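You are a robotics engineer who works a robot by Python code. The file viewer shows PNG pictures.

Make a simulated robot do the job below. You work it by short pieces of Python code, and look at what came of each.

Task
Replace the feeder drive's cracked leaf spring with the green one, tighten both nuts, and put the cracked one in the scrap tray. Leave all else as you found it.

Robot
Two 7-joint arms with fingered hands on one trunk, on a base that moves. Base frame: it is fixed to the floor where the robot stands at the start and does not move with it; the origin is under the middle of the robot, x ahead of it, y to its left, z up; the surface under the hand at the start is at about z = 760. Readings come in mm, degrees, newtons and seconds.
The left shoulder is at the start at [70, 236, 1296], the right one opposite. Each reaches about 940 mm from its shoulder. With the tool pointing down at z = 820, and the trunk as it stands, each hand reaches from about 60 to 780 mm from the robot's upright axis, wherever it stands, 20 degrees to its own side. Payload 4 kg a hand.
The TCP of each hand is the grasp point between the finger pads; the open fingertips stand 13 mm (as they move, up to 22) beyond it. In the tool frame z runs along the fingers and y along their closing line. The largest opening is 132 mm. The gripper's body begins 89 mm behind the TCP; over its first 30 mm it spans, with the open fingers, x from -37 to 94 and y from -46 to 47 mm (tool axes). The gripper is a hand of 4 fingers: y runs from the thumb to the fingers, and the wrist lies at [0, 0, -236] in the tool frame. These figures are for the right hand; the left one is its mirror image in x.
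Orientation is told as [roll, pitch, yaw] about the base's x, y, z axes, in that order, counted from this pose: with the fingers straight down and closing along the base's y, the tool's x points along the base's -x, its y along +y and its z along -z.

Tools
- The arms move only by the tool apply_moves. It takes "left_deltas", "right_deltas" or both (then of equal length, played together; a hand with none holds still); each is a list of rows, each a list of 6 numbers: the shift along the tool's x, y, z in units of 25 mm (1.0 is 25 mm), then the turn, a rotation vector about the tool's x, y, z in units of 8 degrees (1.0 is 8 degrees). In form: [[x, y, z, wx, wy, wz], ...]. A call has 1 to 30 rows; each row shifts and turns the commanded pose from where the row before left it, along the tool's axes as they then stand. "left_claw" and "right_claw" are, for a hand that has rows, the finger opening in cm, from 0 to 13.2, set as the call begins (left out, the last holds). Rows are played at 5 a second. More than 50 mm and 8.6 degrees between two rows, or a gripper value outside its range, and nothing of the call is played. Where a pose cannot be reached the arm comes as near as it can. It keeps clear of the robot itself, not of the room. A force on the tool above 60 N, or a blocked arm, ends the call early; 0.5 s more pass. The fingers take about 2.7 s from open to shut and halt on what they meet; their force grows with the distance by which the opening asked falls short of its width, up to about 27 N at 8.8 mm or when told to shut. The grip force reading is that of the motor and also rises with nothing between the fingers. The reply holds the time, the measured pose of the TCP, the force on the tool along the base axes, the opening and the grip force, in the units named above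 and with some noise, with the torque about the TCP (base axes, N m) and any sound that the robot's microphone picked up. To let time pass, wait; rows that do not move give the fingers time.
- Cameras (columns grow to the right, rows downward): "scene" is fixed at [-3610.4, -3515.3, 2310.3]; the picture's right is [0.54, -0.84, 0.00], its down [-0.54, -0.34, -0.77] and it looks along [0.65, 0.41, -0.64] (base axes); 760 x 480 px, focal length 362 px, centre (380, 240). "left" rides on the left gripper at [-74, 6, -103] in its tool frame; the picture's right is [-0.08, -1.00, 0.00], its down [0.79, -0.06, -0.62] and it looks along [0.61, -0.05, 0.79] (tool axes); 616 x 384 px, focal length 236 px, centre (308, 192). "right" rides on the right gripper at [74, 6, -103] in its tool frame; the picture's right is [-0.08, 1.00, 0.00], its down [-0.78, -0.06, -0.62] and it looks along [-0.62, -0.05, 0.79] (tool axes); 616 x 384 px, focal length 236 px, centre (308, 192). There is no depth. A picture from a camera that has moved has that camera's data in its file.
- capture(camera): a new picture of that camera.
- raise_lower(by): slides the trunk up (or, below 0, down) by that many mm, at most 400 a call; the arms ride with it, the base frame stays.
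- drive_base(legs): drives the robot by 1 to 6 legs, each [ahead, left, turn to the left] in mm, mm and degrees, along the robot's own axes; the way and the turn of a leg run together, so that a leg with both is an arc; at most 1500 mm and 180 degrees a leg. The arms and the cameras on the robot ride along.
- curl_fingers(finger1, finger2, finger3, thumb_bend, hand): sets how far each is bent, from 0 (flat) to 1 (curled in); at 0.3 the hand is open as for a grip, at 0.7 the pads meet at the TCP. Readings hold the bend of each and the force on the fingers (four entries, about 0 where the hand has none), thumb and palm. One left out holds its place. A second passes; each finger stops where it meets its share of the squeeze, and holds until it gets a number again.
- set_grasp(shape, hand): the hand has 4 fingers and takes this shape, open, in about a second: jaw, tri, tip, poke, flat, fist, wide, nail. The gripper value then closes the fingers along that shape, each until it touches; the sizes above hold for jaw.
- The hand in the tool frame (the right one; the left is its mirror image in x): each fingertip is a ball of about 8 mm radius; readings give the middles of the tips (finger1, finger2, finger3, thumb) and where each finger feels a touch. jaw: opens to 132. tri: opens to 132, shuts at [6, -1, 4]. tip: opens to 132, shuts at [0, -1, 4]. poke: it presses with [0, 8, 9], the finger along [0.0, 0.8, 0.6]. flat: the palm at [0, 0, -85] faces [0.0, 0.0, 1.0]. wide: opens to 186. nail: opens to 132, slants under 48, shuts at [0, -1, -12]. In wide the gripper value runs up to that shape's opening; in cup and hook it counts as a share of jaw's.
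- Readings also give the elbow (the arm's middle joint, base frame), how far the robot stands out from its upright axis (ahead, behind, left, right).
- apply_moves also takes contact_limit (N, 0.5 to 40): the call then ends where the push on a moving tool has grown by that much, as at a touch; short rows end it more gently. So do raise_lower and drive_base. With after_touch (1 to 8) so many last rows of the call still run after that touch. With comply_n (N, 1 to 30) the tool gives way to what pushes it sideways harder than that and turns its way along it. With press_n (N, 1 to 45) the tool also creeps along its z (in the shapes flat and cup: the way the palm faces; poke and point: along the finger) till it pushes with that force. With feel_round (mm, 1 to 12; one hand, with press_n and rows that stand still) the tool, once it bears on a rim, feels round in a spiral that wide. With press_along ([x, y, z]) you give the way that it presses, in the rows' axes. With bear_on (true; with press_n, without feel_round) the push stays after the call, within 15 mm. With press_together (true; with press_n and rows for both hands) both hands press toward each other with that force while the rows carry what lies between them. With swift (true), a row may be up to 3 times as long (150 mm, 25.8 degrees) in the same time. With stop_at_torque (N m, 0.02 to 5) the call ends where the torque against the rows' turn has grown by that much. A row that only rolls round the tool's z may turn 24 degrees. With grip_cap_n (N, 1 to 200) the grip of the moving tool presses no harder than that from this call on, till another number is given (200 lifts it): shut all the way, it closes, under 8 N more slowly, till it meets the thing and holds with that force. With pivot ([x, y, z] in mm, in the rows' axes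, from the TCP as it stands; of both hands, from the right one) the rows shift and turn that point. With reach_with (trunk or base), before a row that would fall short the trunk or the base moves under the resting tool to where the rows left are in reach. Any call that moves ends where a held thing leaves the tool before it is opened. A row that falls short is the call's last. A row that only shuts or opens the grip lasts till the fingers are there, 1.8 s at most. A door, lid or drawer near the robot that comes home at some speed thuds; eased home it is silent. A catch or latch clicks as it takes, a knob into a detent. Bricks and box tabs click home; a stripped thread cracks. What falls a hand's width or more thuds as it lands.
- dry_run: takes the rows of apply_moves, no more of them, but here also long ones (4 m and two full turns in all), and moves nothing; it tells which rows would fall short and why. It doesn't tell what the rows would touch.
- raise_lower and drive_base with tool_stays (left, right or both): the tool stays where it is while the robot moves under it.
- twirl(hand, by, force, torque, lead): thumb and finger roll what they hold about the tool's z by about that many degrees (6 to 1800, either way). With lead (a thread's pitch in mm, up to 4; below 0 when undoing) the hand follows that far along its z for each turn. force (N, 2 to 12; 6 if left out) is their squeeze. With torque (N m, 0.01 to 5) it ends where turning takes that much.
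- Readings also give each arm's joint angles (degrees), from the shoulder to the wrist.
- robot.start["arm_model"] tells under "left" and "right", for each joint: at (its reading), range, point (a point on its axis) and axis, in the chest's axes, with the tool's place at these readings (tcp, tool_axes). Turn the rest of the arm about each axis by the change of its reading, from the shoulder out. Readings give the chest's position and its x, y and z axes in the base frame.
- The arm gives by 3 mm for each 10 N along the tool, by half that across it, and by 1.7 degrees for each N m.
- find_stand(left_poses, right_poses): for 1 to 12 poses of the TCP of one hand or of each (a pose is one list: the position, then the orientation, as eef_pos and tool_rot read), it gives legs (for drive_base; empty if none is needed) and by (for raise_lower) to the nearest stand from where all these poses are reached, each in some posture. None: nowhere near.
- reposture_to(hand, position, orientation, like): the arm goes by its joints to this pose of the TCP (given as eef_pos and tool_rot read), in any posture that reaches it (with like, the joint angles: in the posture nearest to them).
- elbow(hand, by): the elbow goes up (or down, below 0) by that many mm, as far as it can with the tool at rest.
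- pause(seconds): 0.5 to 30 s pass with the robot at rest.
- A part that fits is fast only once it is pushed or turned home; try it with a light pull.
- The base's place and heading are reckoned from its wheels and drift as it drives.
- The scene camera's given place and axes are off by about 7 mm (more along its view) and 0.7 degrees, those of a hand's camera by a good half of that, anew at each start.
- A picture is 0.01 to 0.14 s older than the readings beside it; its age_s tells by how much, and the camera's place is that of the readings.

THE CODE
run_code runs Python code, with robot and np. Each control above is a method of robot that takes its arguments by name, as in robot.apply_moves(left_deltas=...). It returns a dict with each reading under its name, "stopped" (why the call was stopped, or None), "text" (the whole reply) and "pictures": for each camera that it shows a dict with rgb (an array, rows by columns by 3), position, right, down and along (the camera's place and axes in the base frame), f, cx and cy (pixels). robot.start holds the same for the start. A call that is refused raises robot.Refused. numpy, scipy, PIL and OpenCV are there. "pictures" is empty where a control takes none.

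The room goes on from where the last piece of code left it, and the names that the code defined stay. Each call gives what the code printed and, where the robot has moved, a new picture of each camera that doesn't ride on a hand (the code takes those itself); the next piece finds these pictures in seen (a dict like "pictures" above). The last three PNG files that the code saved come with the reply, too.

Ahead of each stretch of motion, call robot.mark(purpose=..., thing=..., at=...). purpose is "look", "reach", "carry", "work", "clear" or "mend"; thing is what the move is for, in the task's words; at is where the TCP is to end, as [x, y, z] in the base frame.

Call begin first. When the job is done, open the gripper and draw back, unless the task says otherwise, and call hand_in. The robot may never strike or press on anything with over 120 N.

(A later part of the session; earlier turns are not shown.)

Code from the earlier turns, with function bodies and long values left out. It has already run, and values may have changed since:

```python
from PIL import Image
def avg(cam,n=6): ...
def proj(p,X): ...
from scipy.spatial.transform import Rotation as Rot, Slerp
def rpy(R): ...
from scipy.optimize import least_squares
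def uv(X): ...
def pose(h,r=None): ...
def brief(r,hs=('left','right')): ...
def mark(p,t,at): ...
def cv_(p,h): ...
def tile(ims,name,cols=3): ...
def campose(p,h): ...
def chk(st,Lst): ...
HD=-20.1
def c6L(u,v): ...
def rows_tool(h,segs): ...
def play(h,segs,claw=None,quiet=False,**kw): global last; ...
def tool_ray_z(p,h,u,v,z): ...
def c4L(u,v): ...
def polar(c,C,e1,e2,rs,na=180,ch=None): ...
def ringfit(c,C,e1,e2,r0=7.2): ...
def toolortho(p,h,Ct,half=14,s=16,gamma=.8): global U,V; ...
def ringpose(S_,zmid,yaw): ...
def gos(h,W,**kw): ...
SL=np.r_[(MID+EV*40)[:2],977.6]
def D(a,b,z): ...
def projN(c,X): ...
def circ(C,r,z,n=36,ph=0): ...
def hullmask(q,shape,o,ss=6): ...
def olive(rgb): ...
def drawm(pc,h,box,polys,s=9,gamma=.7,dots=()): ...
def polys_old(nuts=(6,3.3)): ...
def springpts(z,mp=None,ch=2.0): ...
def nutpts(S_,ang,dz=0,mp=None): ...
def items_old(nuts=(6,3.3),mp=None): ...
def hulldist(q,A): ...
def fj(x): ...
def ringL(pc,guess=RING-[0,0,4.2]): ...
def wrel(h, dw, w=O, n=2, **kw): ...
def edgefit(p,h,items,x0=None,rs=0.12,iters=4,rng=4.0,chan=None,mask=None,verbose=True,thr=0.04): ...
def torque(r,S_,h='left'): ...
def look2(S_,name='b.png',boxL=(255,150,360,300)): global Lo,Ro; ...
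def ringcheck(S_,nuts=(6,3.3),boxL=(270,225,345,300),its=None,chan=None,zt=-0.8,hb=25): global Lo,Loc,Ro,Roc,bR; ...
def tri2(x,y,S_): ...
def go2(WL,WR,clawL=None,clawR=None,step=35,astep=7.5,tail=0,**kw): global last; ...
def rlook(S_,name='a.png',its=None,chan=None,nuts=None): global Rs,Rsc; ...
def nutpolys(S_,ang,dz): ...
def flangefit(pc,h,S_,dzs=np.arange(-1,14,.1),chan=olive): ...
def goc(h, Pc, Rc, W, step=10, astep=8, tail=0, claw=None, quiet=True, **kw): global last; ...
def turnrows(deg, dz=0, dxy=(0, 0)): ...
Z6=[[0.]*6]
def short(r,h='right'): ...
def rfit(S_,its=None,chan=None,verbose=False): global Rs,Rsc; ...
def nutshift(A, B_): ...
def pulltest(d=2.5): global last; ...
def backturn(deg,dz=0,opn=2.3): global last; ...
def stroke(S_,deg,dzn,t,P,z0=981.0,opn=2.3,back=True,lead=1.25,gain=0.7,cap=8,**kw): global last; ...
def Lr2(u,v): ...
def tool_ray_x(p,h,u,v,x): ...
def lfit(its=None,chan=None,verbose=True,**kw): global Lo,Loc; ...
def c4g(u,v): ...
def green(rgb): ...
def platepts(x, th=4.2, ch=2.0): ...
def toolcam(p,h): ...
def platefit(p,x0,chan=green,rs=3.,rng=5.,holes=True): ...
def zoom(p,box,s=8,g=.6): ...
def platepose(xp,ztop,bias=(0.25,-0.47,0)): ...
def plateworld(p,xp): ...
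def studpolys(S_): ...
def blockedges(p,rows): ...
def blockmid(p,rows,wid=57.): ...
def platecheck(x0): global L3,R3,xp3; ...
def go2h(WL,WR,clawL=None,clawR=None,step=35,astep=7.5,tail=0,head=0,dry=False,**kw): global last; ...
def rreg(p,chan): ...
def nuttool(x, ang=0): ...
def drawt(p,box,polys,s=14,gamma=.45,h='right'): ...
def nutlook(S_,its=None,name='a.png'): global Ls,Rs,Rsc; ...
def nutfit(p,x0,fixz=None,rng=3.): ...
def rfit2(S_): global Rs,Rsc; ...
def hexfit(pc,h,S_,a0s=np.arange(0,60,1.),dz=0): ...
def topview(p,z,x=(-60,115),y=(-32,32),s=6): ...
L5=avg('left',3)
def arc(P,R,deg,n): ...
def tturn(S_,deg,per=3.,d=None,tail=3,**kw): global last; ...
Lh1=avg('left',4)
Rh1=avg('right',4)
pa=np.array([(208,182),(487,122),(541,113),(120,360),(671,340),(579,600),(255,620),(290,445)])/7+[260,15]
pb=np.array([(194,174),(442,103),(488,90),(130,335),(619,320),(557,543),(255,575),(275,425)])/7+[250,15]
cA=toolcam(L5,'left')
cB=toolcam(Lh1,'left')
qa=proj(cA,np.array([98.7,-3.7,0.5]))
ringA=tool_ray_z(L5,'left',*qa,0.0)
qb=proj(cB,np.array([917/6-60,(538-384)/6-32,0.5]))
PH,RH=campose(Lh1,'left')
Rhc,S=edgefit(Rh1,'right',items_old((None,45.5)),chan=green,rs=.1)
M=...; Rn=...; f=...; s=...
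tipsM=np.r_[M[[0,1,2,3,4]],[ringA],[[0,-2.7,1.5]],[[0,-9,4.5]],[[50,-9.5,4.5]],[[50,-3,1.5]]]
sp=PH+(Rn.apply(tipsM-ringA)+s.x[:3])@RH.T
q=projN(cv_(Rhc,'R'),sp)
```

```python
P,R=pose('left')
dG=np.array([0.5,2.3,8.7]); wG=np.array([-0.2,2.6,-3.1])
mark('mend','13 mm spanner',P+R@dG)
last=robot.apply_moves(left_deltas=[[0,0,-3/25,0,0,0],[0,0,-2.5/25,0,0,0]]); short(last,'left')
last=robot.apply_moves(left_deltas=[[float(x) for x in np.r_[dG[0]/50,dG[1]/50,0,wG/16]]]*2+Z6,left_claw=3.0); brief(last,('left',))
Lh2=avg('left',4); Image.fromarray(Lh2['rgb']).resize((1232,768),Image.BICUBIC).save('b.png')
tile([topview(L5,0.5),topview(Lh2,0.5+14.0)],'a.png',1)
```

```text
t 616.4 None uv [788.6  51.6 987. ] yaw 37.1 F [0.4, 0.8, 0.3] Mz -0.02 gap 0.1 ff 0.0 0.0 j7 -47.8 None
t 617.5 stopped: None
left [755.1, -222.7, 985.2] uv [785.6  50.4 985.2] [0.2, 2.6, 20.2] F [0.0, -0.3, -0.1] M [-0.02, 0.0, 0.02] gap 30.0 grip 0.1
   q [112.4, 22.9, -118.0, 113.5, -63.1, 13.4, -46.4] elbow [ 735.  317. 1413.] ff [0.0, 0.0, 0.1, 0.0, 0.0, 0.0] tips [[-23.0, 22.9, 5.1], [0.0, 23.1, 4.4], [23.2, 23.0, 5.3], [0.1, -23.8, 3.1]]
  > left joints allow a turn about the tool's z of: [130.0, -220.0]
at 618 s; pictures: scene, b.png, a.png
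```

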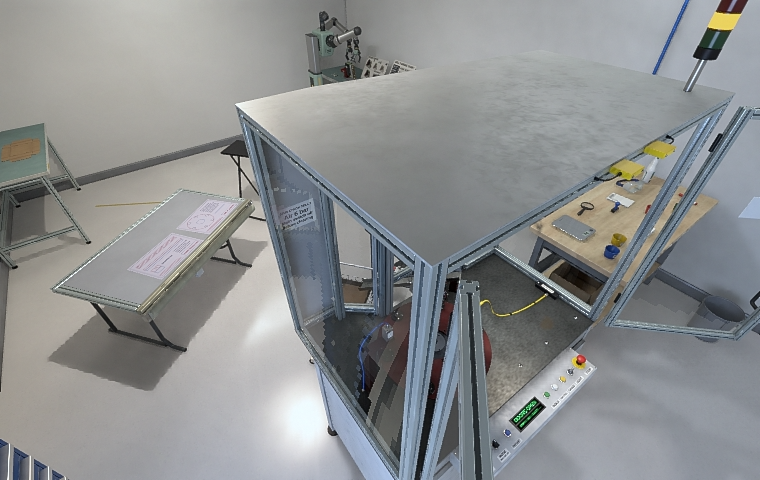

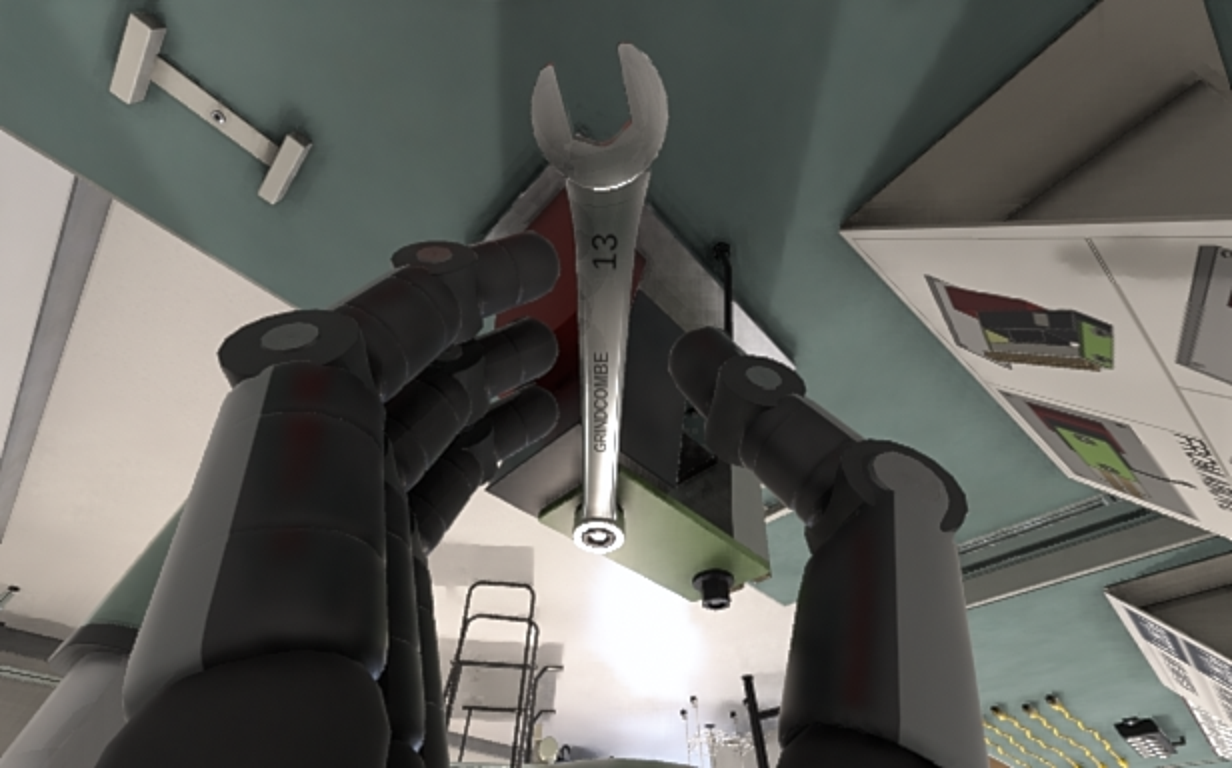

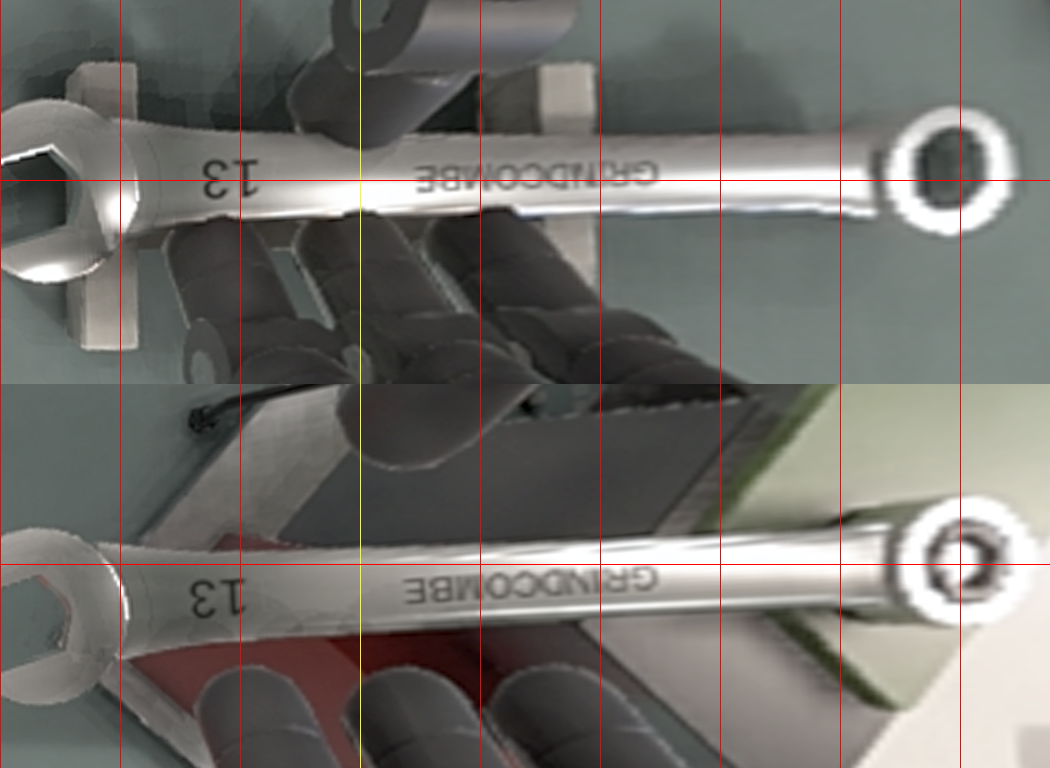

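```python
def tv(px,py,z,p): return proj(toolcam(p,'left'),np.array([px/6-60,py/6-32,z]))
tile([zoom(L5,(260,15,370,125),7,.55),zoom(Lh2,(245,10,355,120),7,.55),zoom(L5,(280,120,340,250),6,.7),zoom(Lh2,(272,110,332,240),6,.7)],'a.png',2)
```

```text
at 618 s; pictures: a.png
```

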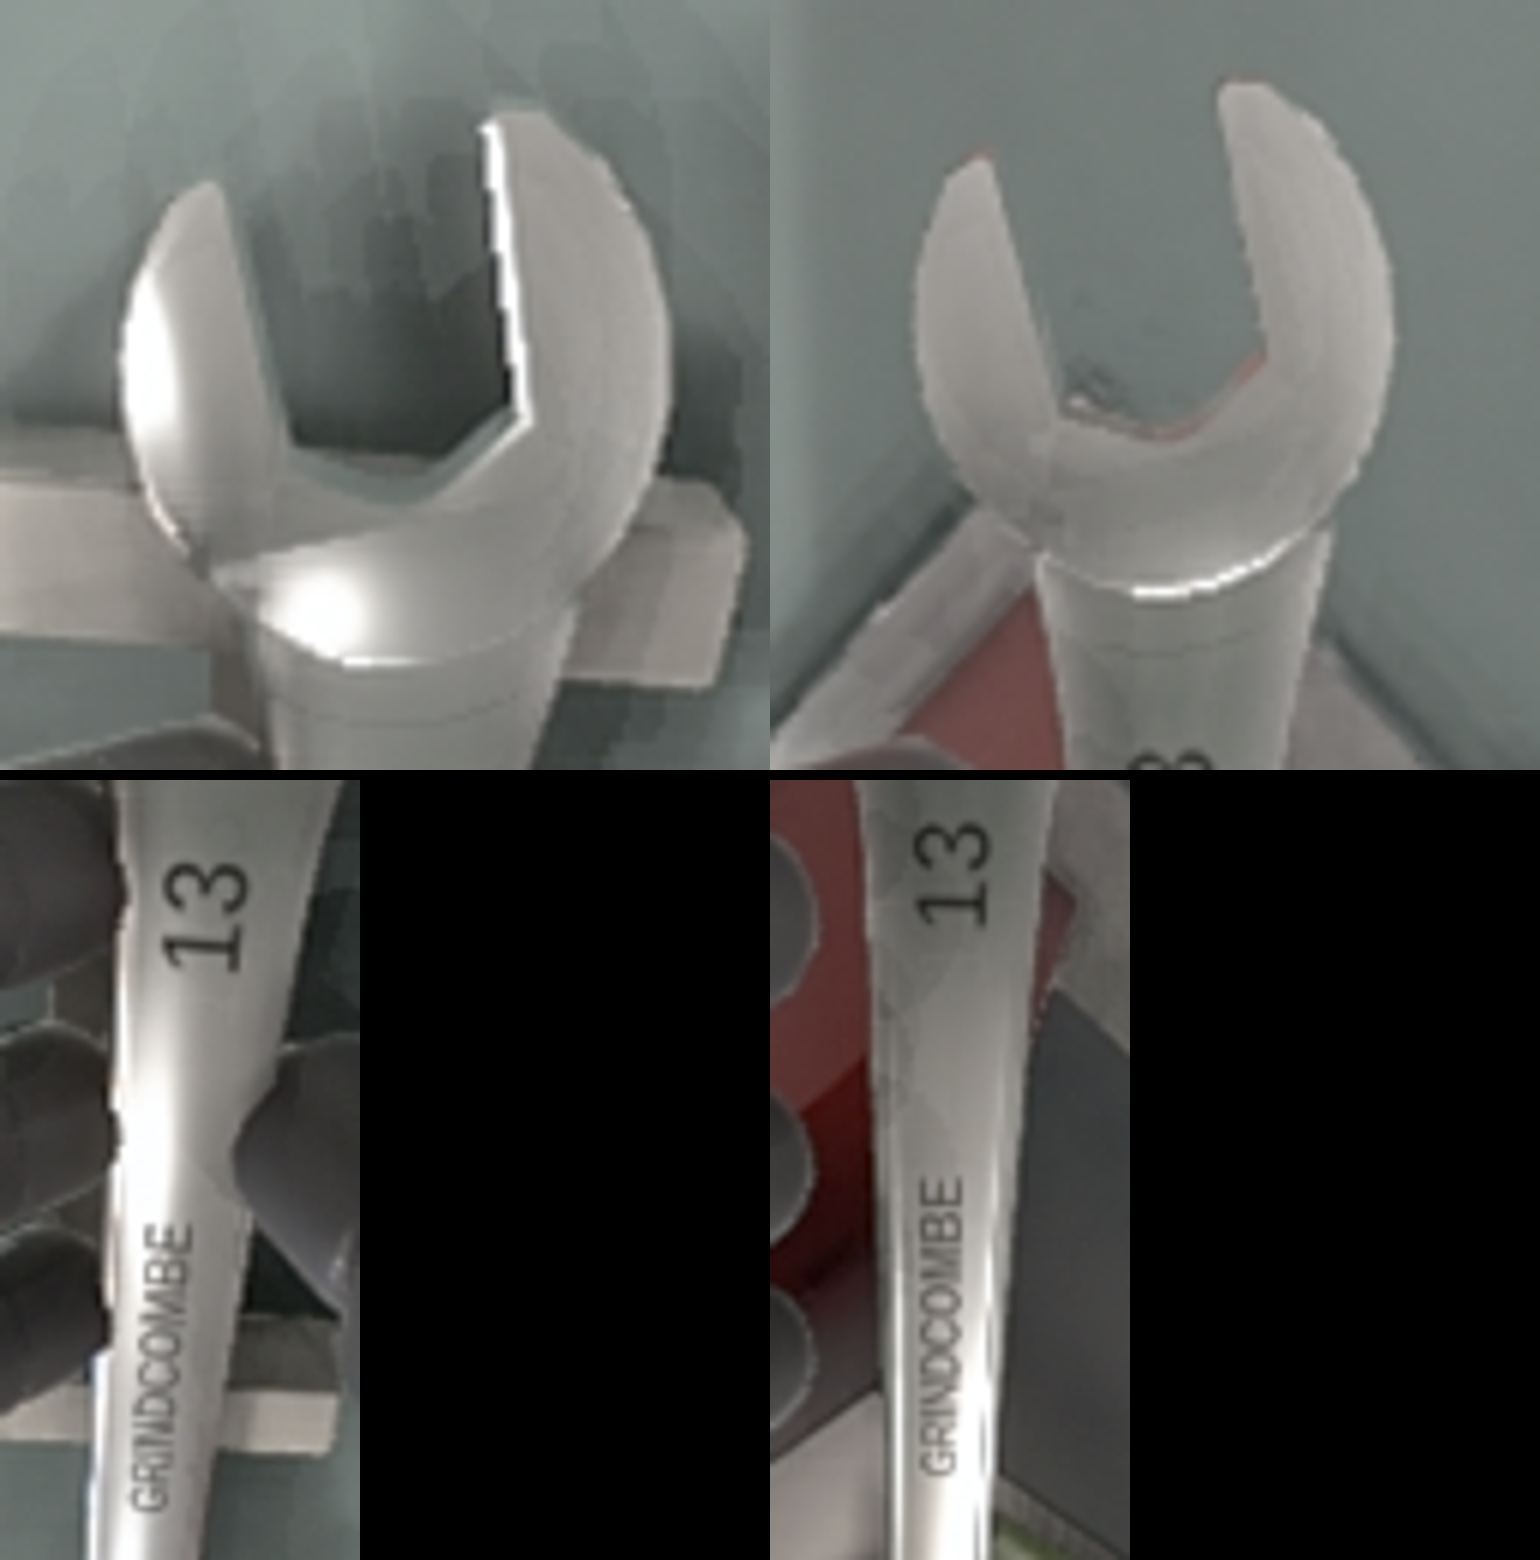

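```python
pa=np.r_[np.array([(208,182),(487,122),(541,113),(120,360),(671,340),(290,445),(395,664)])/7+[260,15],(np.array([(205,915),(167,1227),(147,1510)])-[0,780])/6+[280,120]]
pb=np.r_[(np.array([(984,157),(1220,92),(1268,85),(917,325),(1394,305),(1058,415),(1165,594)])-[770,0])/7+[245,10],(np.array([(951,874),(942,1182),(939,1474)])-[770,780])/6+[272,110]]
cB=toolcam(Lh2,'left'); qb=tv(967,177,14.5,Lh2)
M=np.array([tool_ray_z(L5,'left',*p,1.5) for p in pa])
def f(x):
    Rn=Rot.from_rotvec(np.radians(x[3:])); T=lambda X:Rn.apply(X-ringA)+x[:3]
    r=(projN(cB,T(M))-pb)/.4; r[3:5,1]*=0.15; r[6,0]*=.2
    return np.r_[r.ravel(),(proj(cB,x[:3])-qb)/.4,x[3]/2]
s=least_squares(f,[97,-3,11,0,0,0]); Rn=Rot.from_rotvec(np.radians(s.x[3:])); dG=Rn.apply(-ringA)+s.x[:3]; wG=s.x[3:].copy()
print(s.x,np.abs(s.fun).max().round(1),'grip at',dG)
PH,RH=campose(Lh2,'left'); print(uv(PH),uv(PH+RH@s.x[:3]),uv(PH+RH@dG),rpy(RH@Rn.as_matrix())-[0,0,HD])
```

```text
[96.52 -2.25 11.52 -1.15  2.04 -2.06] 6.7 grip at [-1.09  4.95 14.9 ]
[786.52  51.44 986.2 ] [713.88 -12.79 979.01] [783.59  55.56 971.29] [ 1.6   4.58 42.29]
at 618 s; pictures: none, as the robot has not moved
```

```python
print(s.fun.round(1))
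Rh2=avg('right',4); Rhc2,S=edgefit(Rh2,'right',items_old((None,45.5)),chan=green,rs=.1)
sp=PH+(Rn.apply(tipsM-ringA)+s.x[:3])@RH.T
q=projN(cv_(Rhc2,'R'),sp); tile([drawm(Rhc2,'right',(235,290,330,350),[],12,dots=q,gamma=1.2),drawm(Rhc,'right',(235,290,330,350),[],12,dots=q,gamma=1.2)],'a.png',1)
```

```text
[-1.5  1.7 -0.1  1.9 -0.7  0.8 -1.9  0.   0.8 -1.   3.  -6.7  0.6  0.5
  1.3  1.2 -0.9  1.   0.3 -0.2 -0.1 -0.4 -0.6]
shift [-0.5  -0.28 -0.85 -0.02  0.01  0.02] n 143 medres 0.19
at 618 s; pictures: a.png
```

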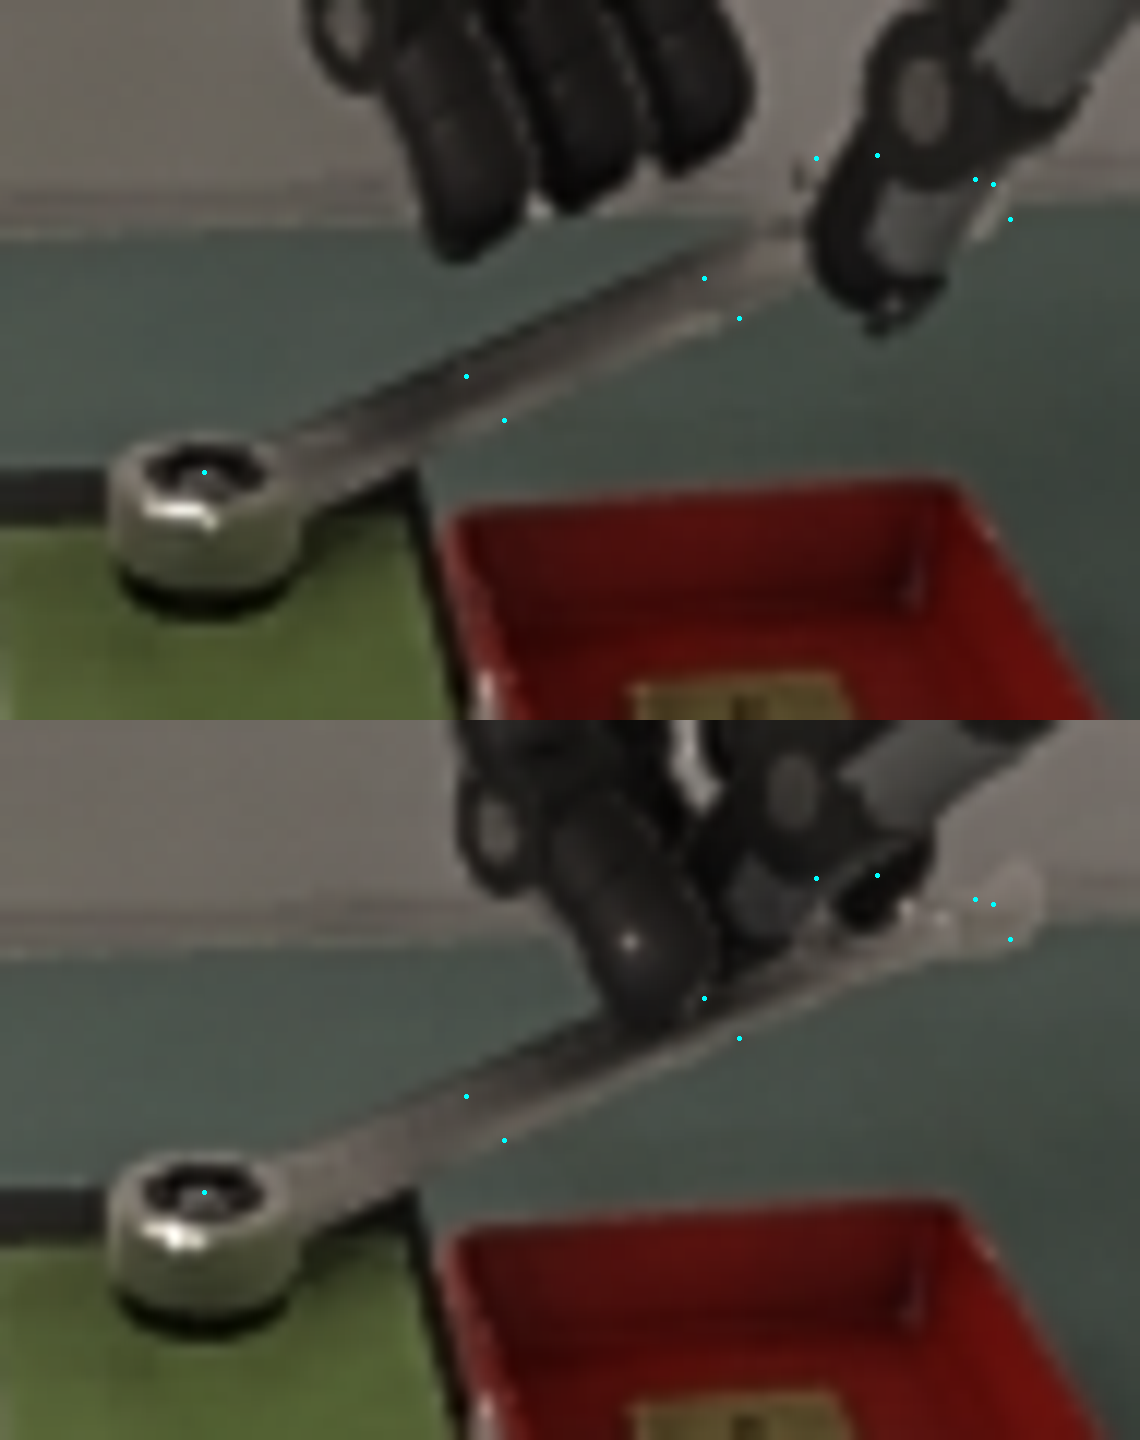

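```python
mark('mend','13 mm spanner',PH+RH@dG)
goc('left',PH,RH,[(PH+RH@(dG*[1,1,0.15]),RH@Rot.from_rotvec(np.radians(wG*.8)).as_matrix()),(PH+RH@(dG+[0,0,0.4]),RH@Rn.as_matrix())],step=4,tail=2,quiet=False)
Lh3=avg('left',4)
tile([topview(L5,0.5),topview(Lh3,0.5)],'a.png',1)
```

```text
t 619.5 stopped: None
left [756.3, -216.4, 972.6] uv [784.6  56.7 972.6] [1.8, 4.3, 22.4] F [0.1, 0.8, 0.0] M [-0.02, -0.01, 0.0] gap 30.4 grip 0.1
   q [110.4, 23.4, -118.6, 112.0, -62.8, 14.2, -46.2] elbow [ 737.  322. 1400.] ff [0.0, 0.0, 0.1, 0.0, 0.0, 0.0] tips [[-23.0, 22.9, 5.1], [0.0, 23.1, 4.4], [23.2, 23.0, 5.3], [0.2, -25.3, 2.7]]
  > left_mean force: [-0.13, -0.11, -0.19]
  > right_mean force: [-0.15, 0.12, -0.32]
  > left joints allow a turn about the tool's z of: [130.0, -220.0]
at 619 s; pictures: scene, a.png
```

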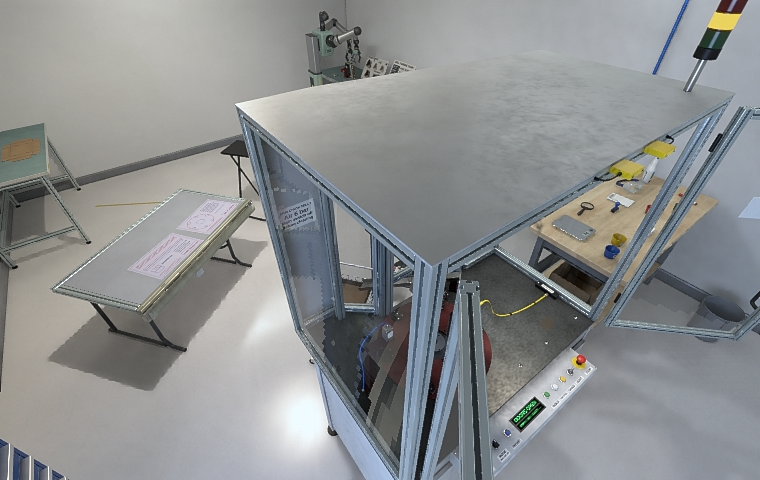

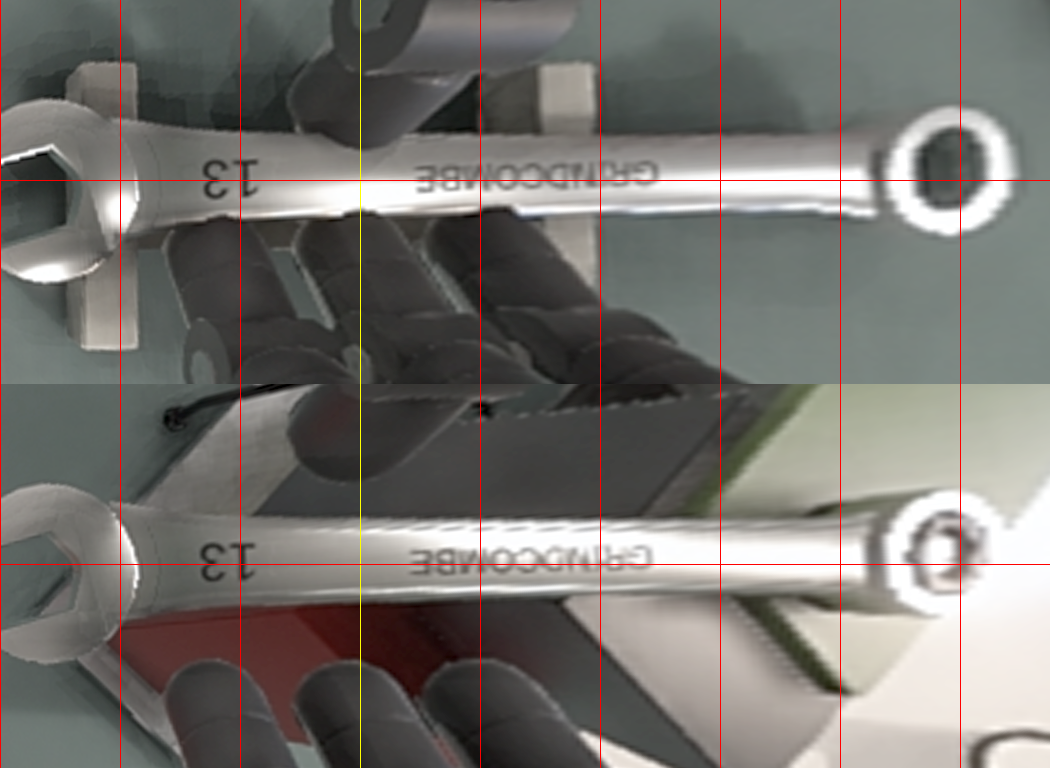

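```python
last=robot.apply_moves(left_deltas=[[0,0,1.3/25,0,0,0]]); short(last,'left')
last=robot.apply_moves(left_deltas=Z6*4,left_claw=0.0,grip_cap_n=200); brief(last,('left',))
Lh4=avg('left',4)
tile([topview(L5,0.5),topview(Lh4,0.5)],'a.png',1); look2(SL,'b.png')
```

```text
t 620.0 None uv [783.7  55.3 969.2] yaw 42.5 F [0.4, -0.2, -1.3] Mz -0.03 gap 30.4 ff 0.1 0.0 j7 -46.3 None
t 622.3 stopped: None
left [756.3, -217.7, 967.0] uv [785.1  55.5 967. ] [1.8, 4.1, 22.1] F [0.9, -0.9, -0.3] M [0.06, -0.05, -0.08] gap 5.3 grip 26.7
   q [110.0, 23.2, -118.8, 111.7, -62.6, 13.7, -46.4] elbow [ 735.  321. 1396.] ff [1.1, 0.1, 5.0, 0.0, 14.1, 0.0] tips [[-23.2, -2.8, 0.7], [-0.1, 6.9, 4.1], [23.3, 1.2, 2.2], [0.3, -5.0, -1.3]]
  > left_mean force: [0.15, -0.09, 0.14]
  > left_touch: [[-24.1, 10.2, -16.0], -, [23.5, 7.5, -9.1], [-0.2, -1.8, -5.8]]
  > right_mean force: [-0.04, 0.02, -0.04]
  > left joints allow a turn about the tool's z of: [130.0, -220.0]
at 622 s; pictures: scene, a.png, b.png
```

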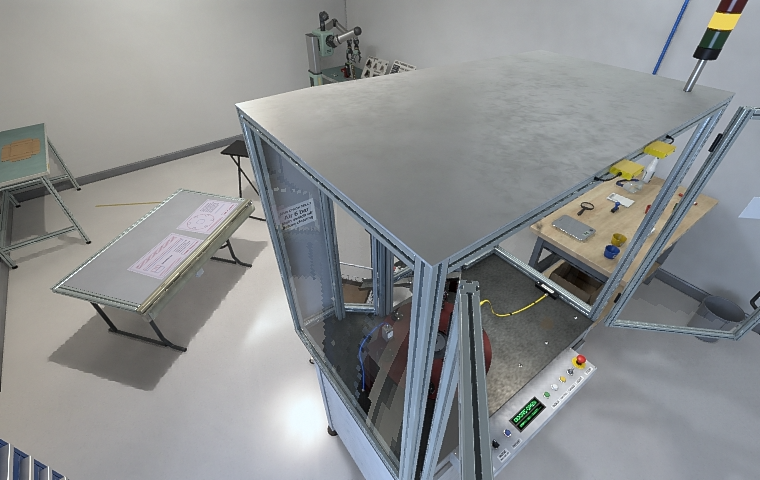

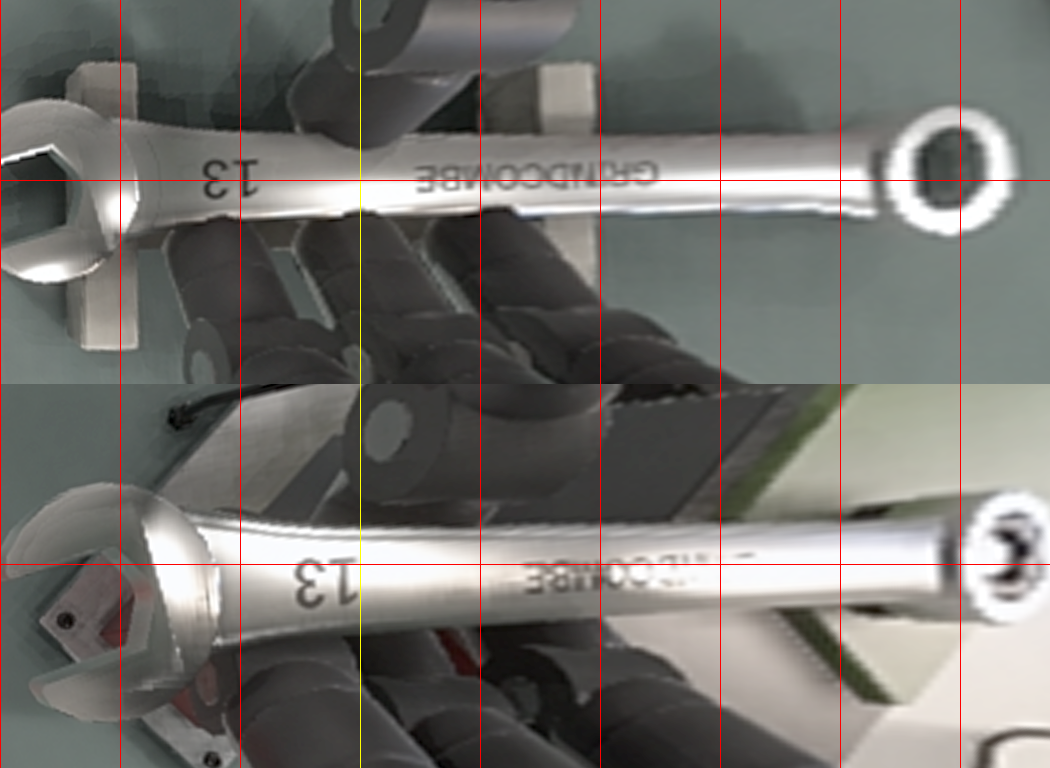

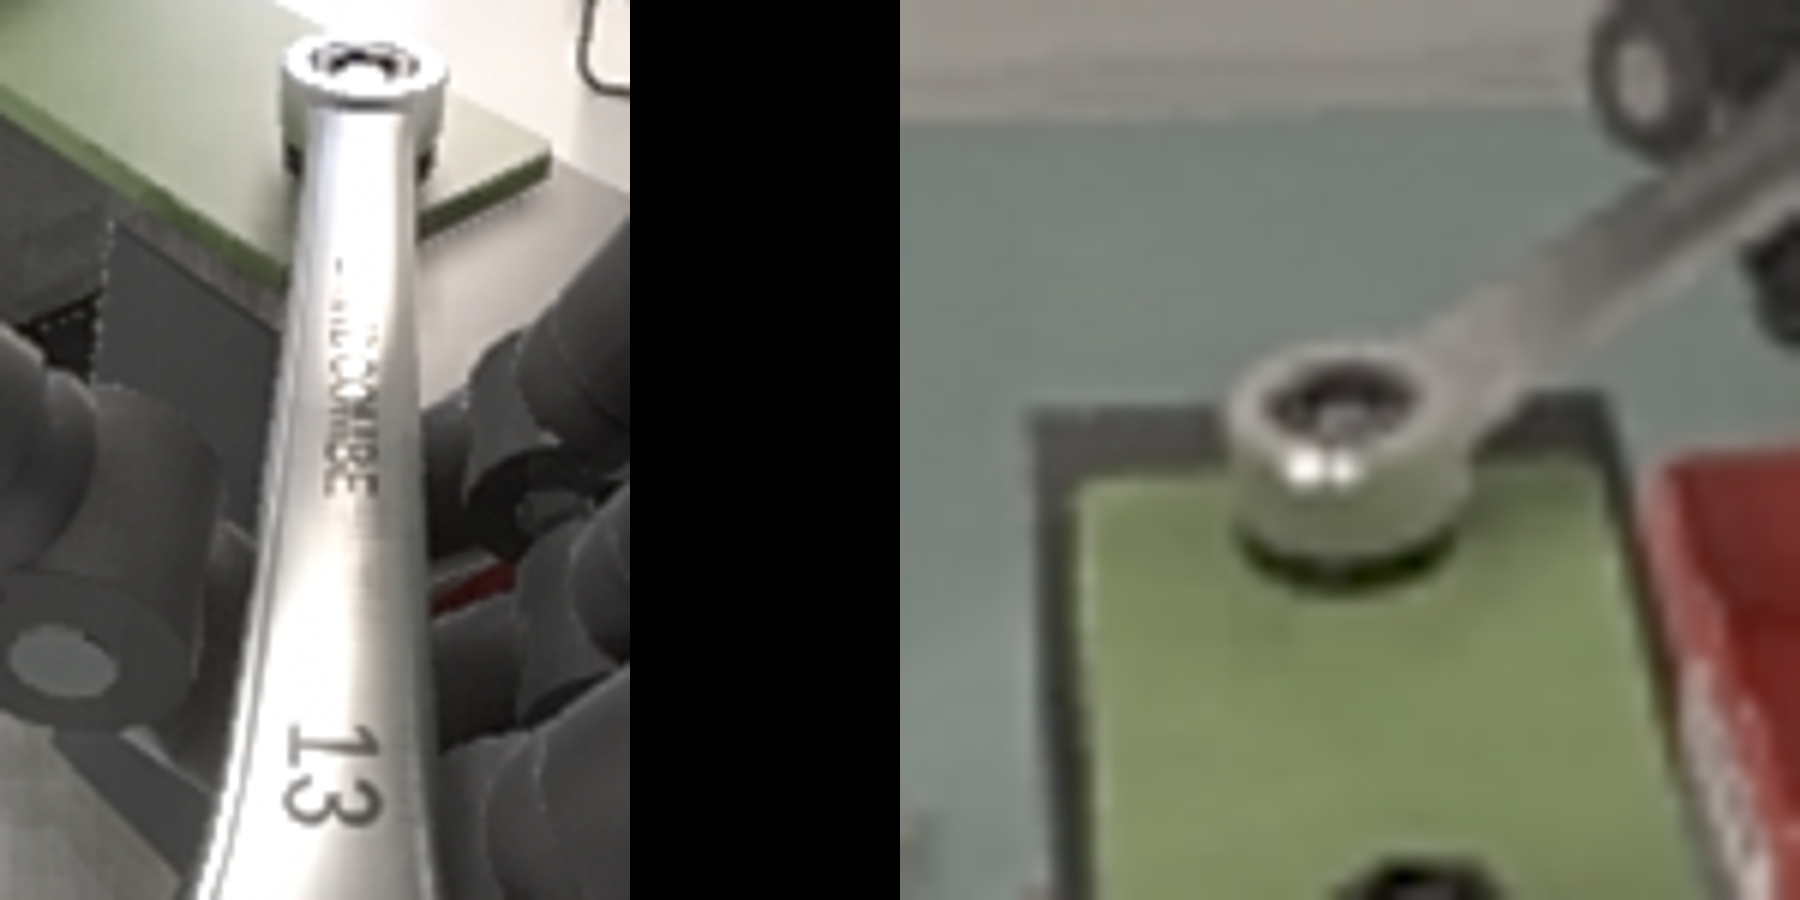

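```python
last=robot.apply_moves(left_deltas=Z6*2,left_claw=0.9); short(last,'left')
last=robot.apply_moves(left_deltas=Z6*2,left_claw=1.3); short(last,'left')
last=robot.apply_moves(left_deltas=Z6*2,left_claw=2.4); short(last,'left')
Lh5=avg('left',4)
tile([topview(L5,0.5),topview(Lh5,0.5),topview(Lh3,0.5)],'a.png',1); look2(SL,'b.png'); print(uv(campose(Lh5,'left')[0]),uv(campose(Lh3,'left')[0]))
```

```text
t 623.5 None uv [783.7  55.5 968.5] yaw 42.3 F [1.1, 0.2, -2.4] Mz -0.01 gap 8.6 ff 0.0 2.4 j7 -46.7 [None, None, [23.5, 6.8, -7.6], [0.4, -6.1, -9.6]]
t 624.6 None uv [783.7  55.4 968.7] yaw 42.3 F [0.4, 0.3, -3.4] Mz 0.01 gap 12.3 ff 0.0 2.0 j7 -46.7 [None, None, [23.7, 6.4, -7.1], [1.2, -7.2, -10.6]]
t 625.8 None uv [782.4  55.4 969.2] yaw 42.3 F [-0.2, -0.7, -0.2] Mz -0.02 gap 26.2 ff 0.0 0.0 j7 -46.7 None
[783.78  56.41 970.48] [783.26  56.1  972.73]
at 626 s; pictures: scene, a.png, b.png
```

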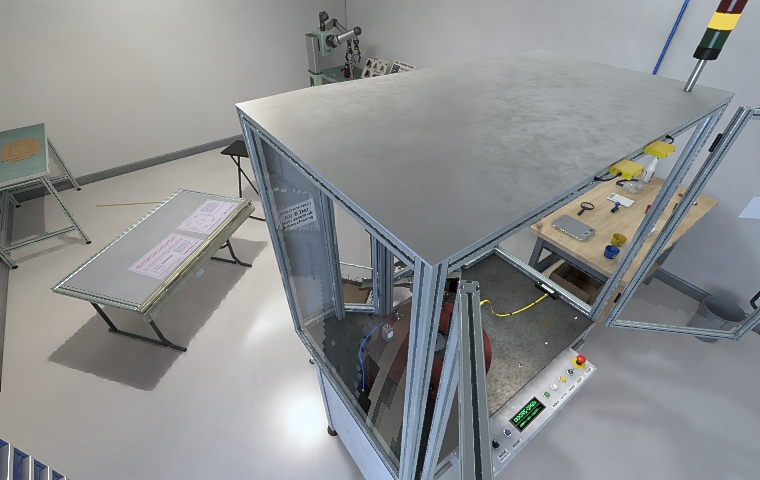

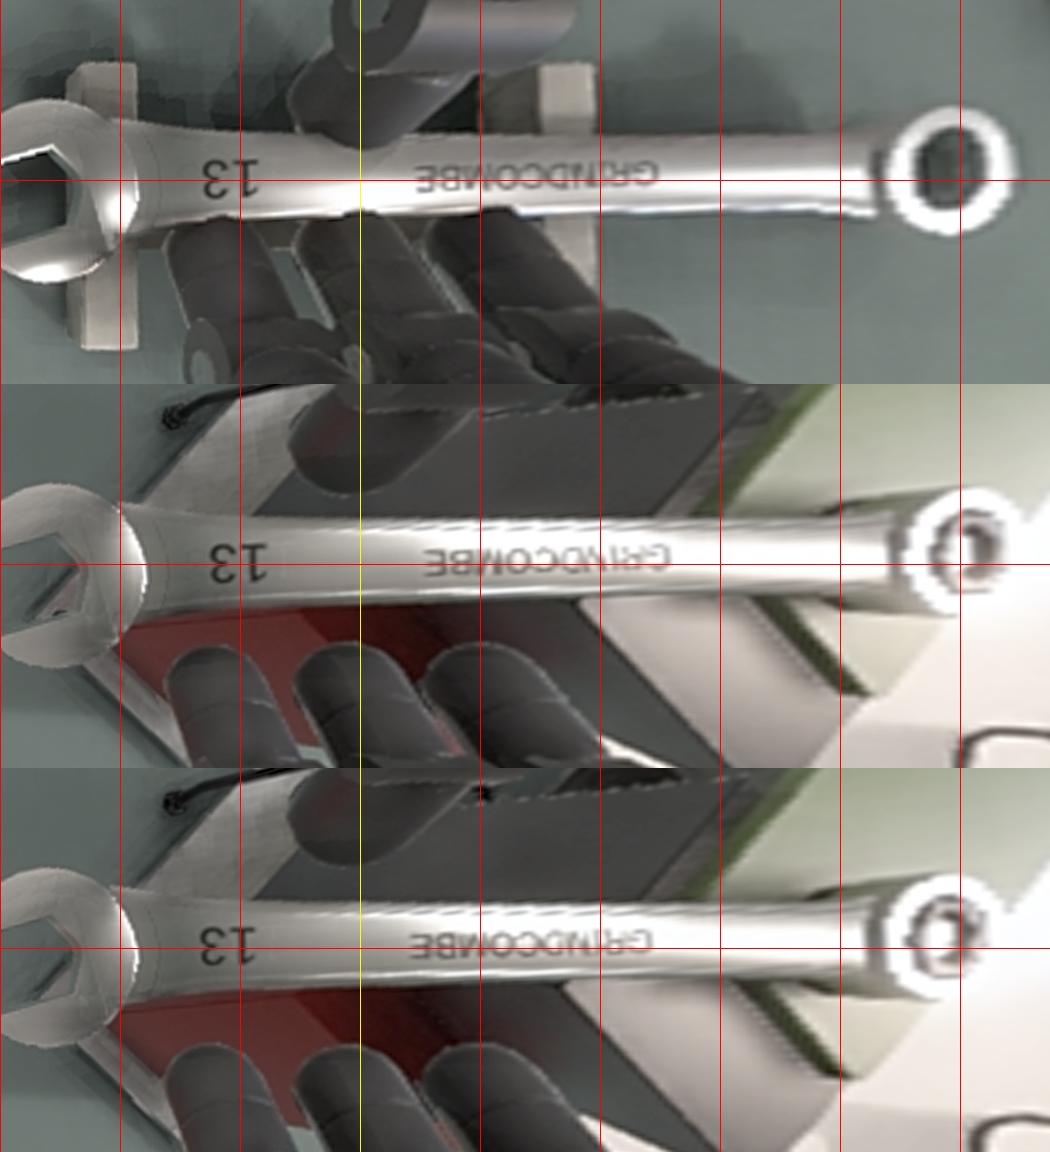

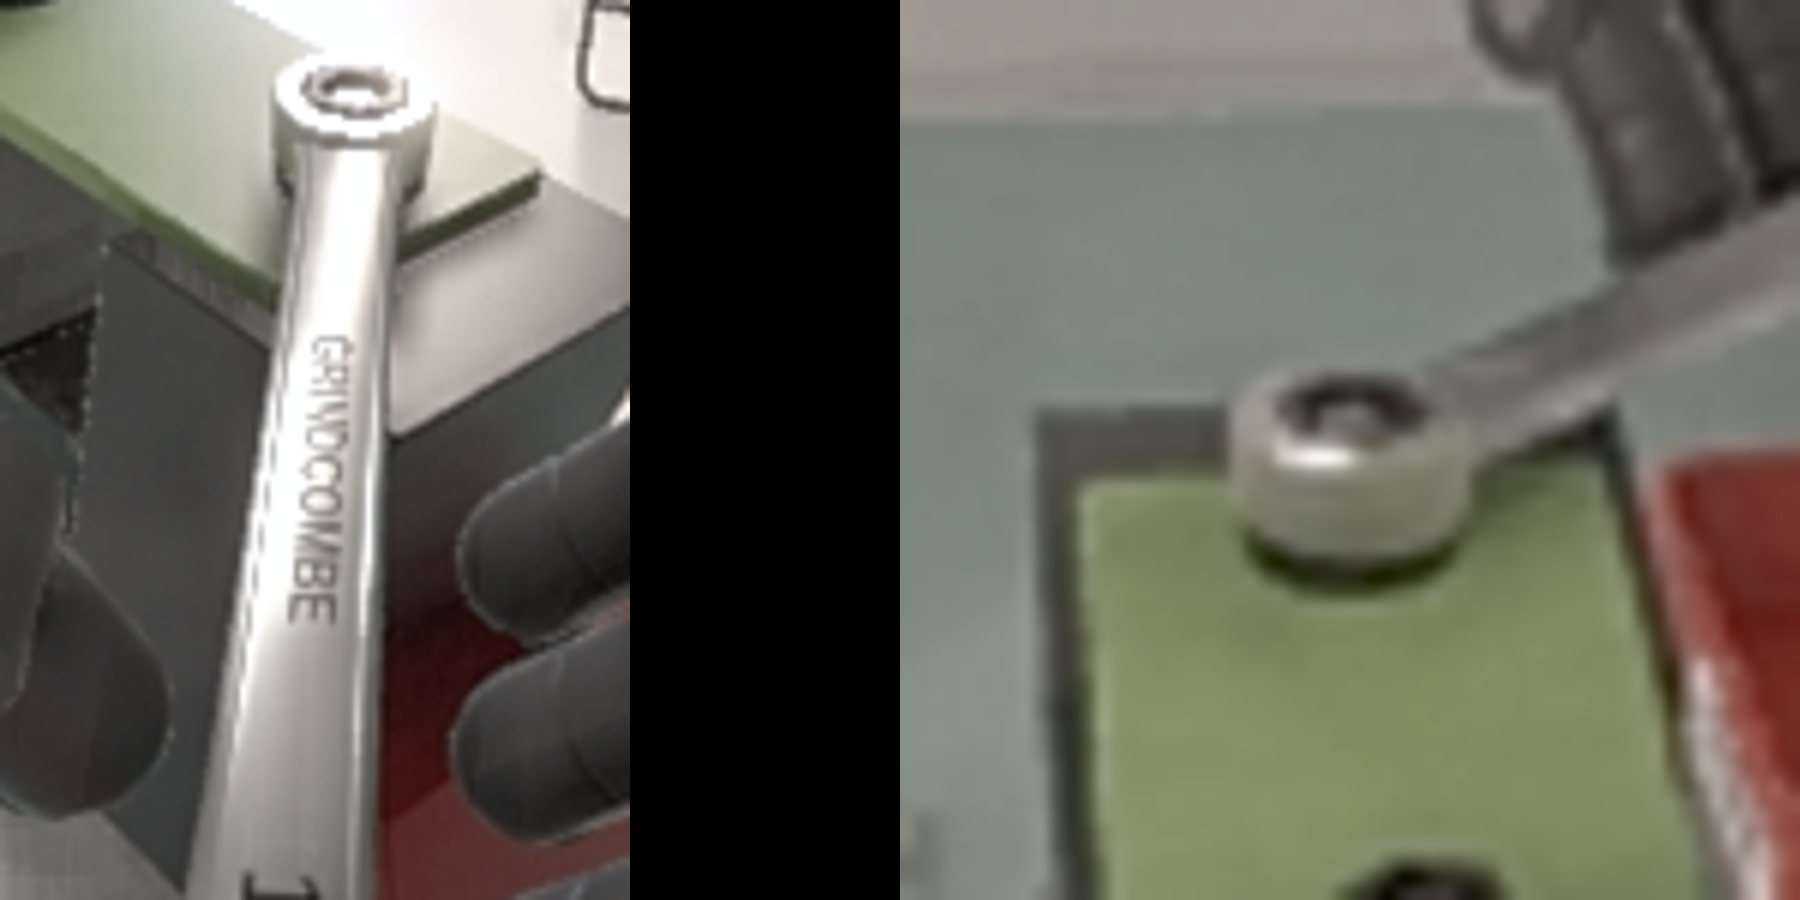

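```python
last=robot.apply_moves(left_deltas=[[0,0,-1.5/25,0,0,0]]); short(last,'left')
Lh6=avg('left',4)
tile([topview(L5,0.5),topview(Lh6,0.5),topview(Lh3,0.5)],'a.png',1); print(uv(campose(Lh6,'left')[0]))
```

```text
t 626.3 None uv [783.5  55.1 970.2] yaw 42.3 F [0.4, -0.9, -0.1] Mz 0.01 gap 25.8 ff 0.1 0.1 j7 -46.7 None
[784.21  56.35 970.56]
at 626 s; pictures: scene, a.png
```

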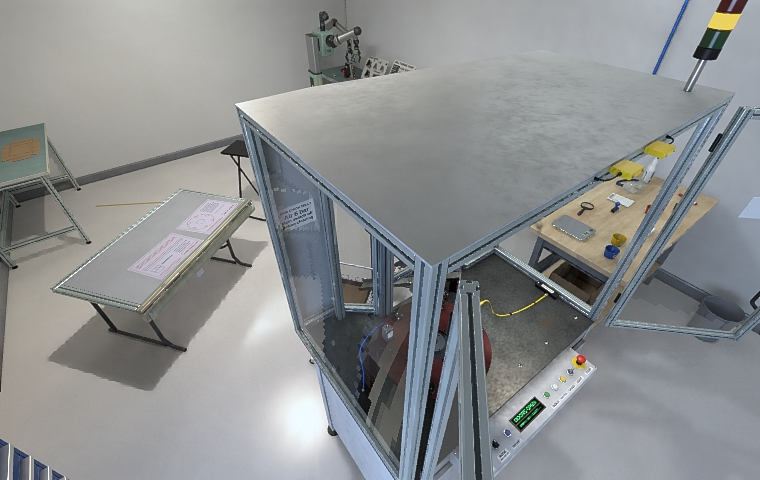

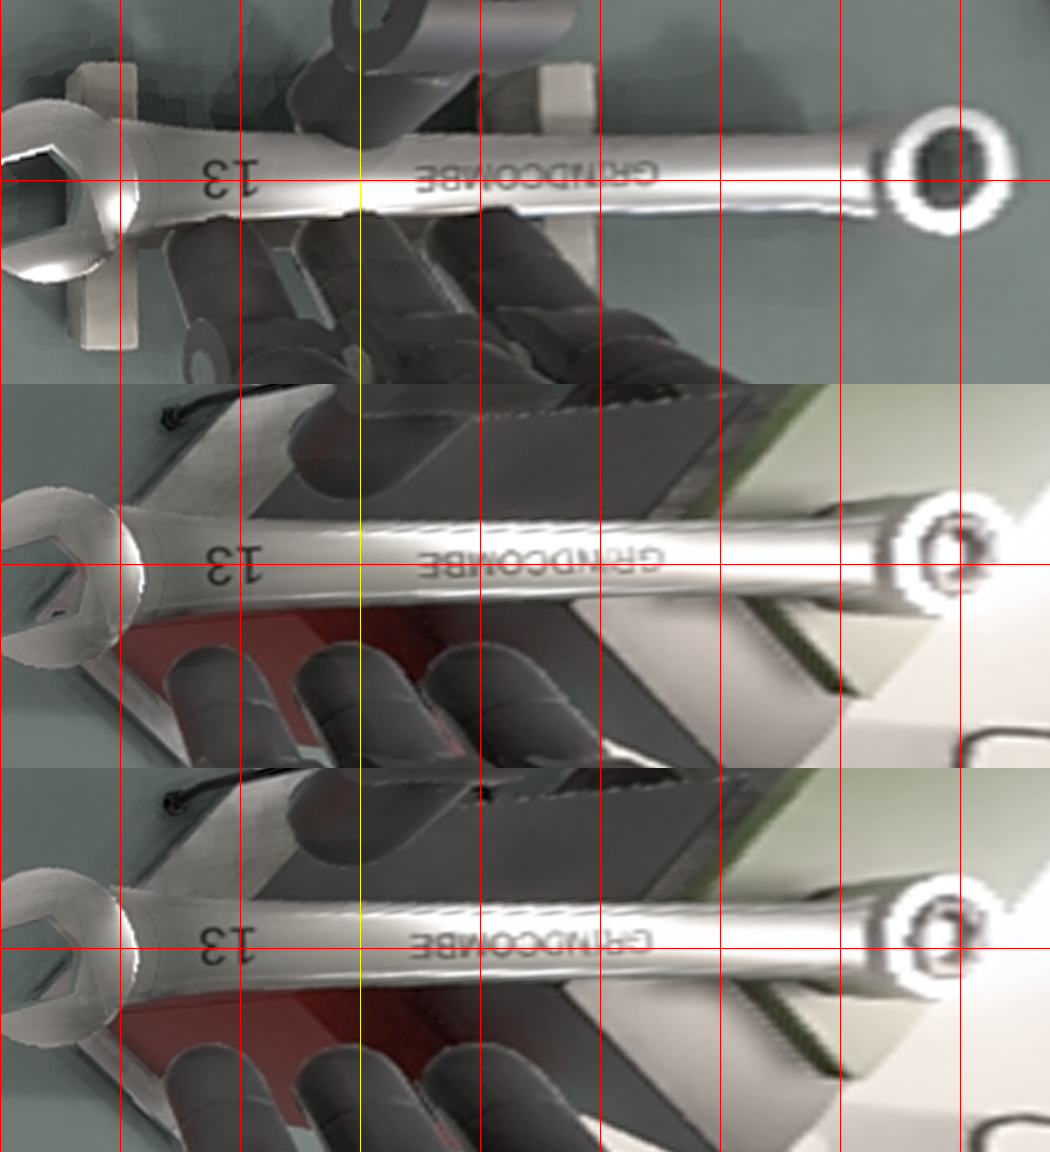

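```python
last=robot.apply_moves(left_deltas=[[0,0,-0.4/25,0,0,0]]+Z6*4,left_claw=0.0,grip_cap_n=6); brief(last,('left',))
Lh7=avg('left',4)
tile([topview(L5,0.5),topview(Lh7,0.5)],'a.png',1)
```

```text
t 628.1 stopped: None
left [755.0, -216.3, 970.3] uv [783.3  56.3 970.3] [1.8, 4.7, 22.2] F [-0.3, 0.0, -1.1] M [-0.02, 0.02, 0.01] gap 11.6 grip 5.8
   q [110.3, 23.7, -118.6, 111.8, -62.7, 14.5, -46.7] elbow [ 737.  323. 1400.] ff [1.5, 1.6, 1.7, 0.1, 4.5, 0.0] tips [[-22.9, 12.1, 4.9], [-0.6, 10.9, 5.2], [22.8, 11.3, 4.6], [0.3, -17.3, 2.8]]
  > left_mean force: [-0.24, 0.56, 0.22]
  > left_touch: [[-24.4, 5.1, 5.4], [-0.9, 4.8, 4.4], [23.2, 4.4, 4.6], [0.0, -10.1, 4.2]]
  > right_mean force: [-0.07, -0.01, 0.12]
  > left joints allow a turn about the tool's z of: [130.0, -220.0]
at 628 s; pictures: scene, a.png
```

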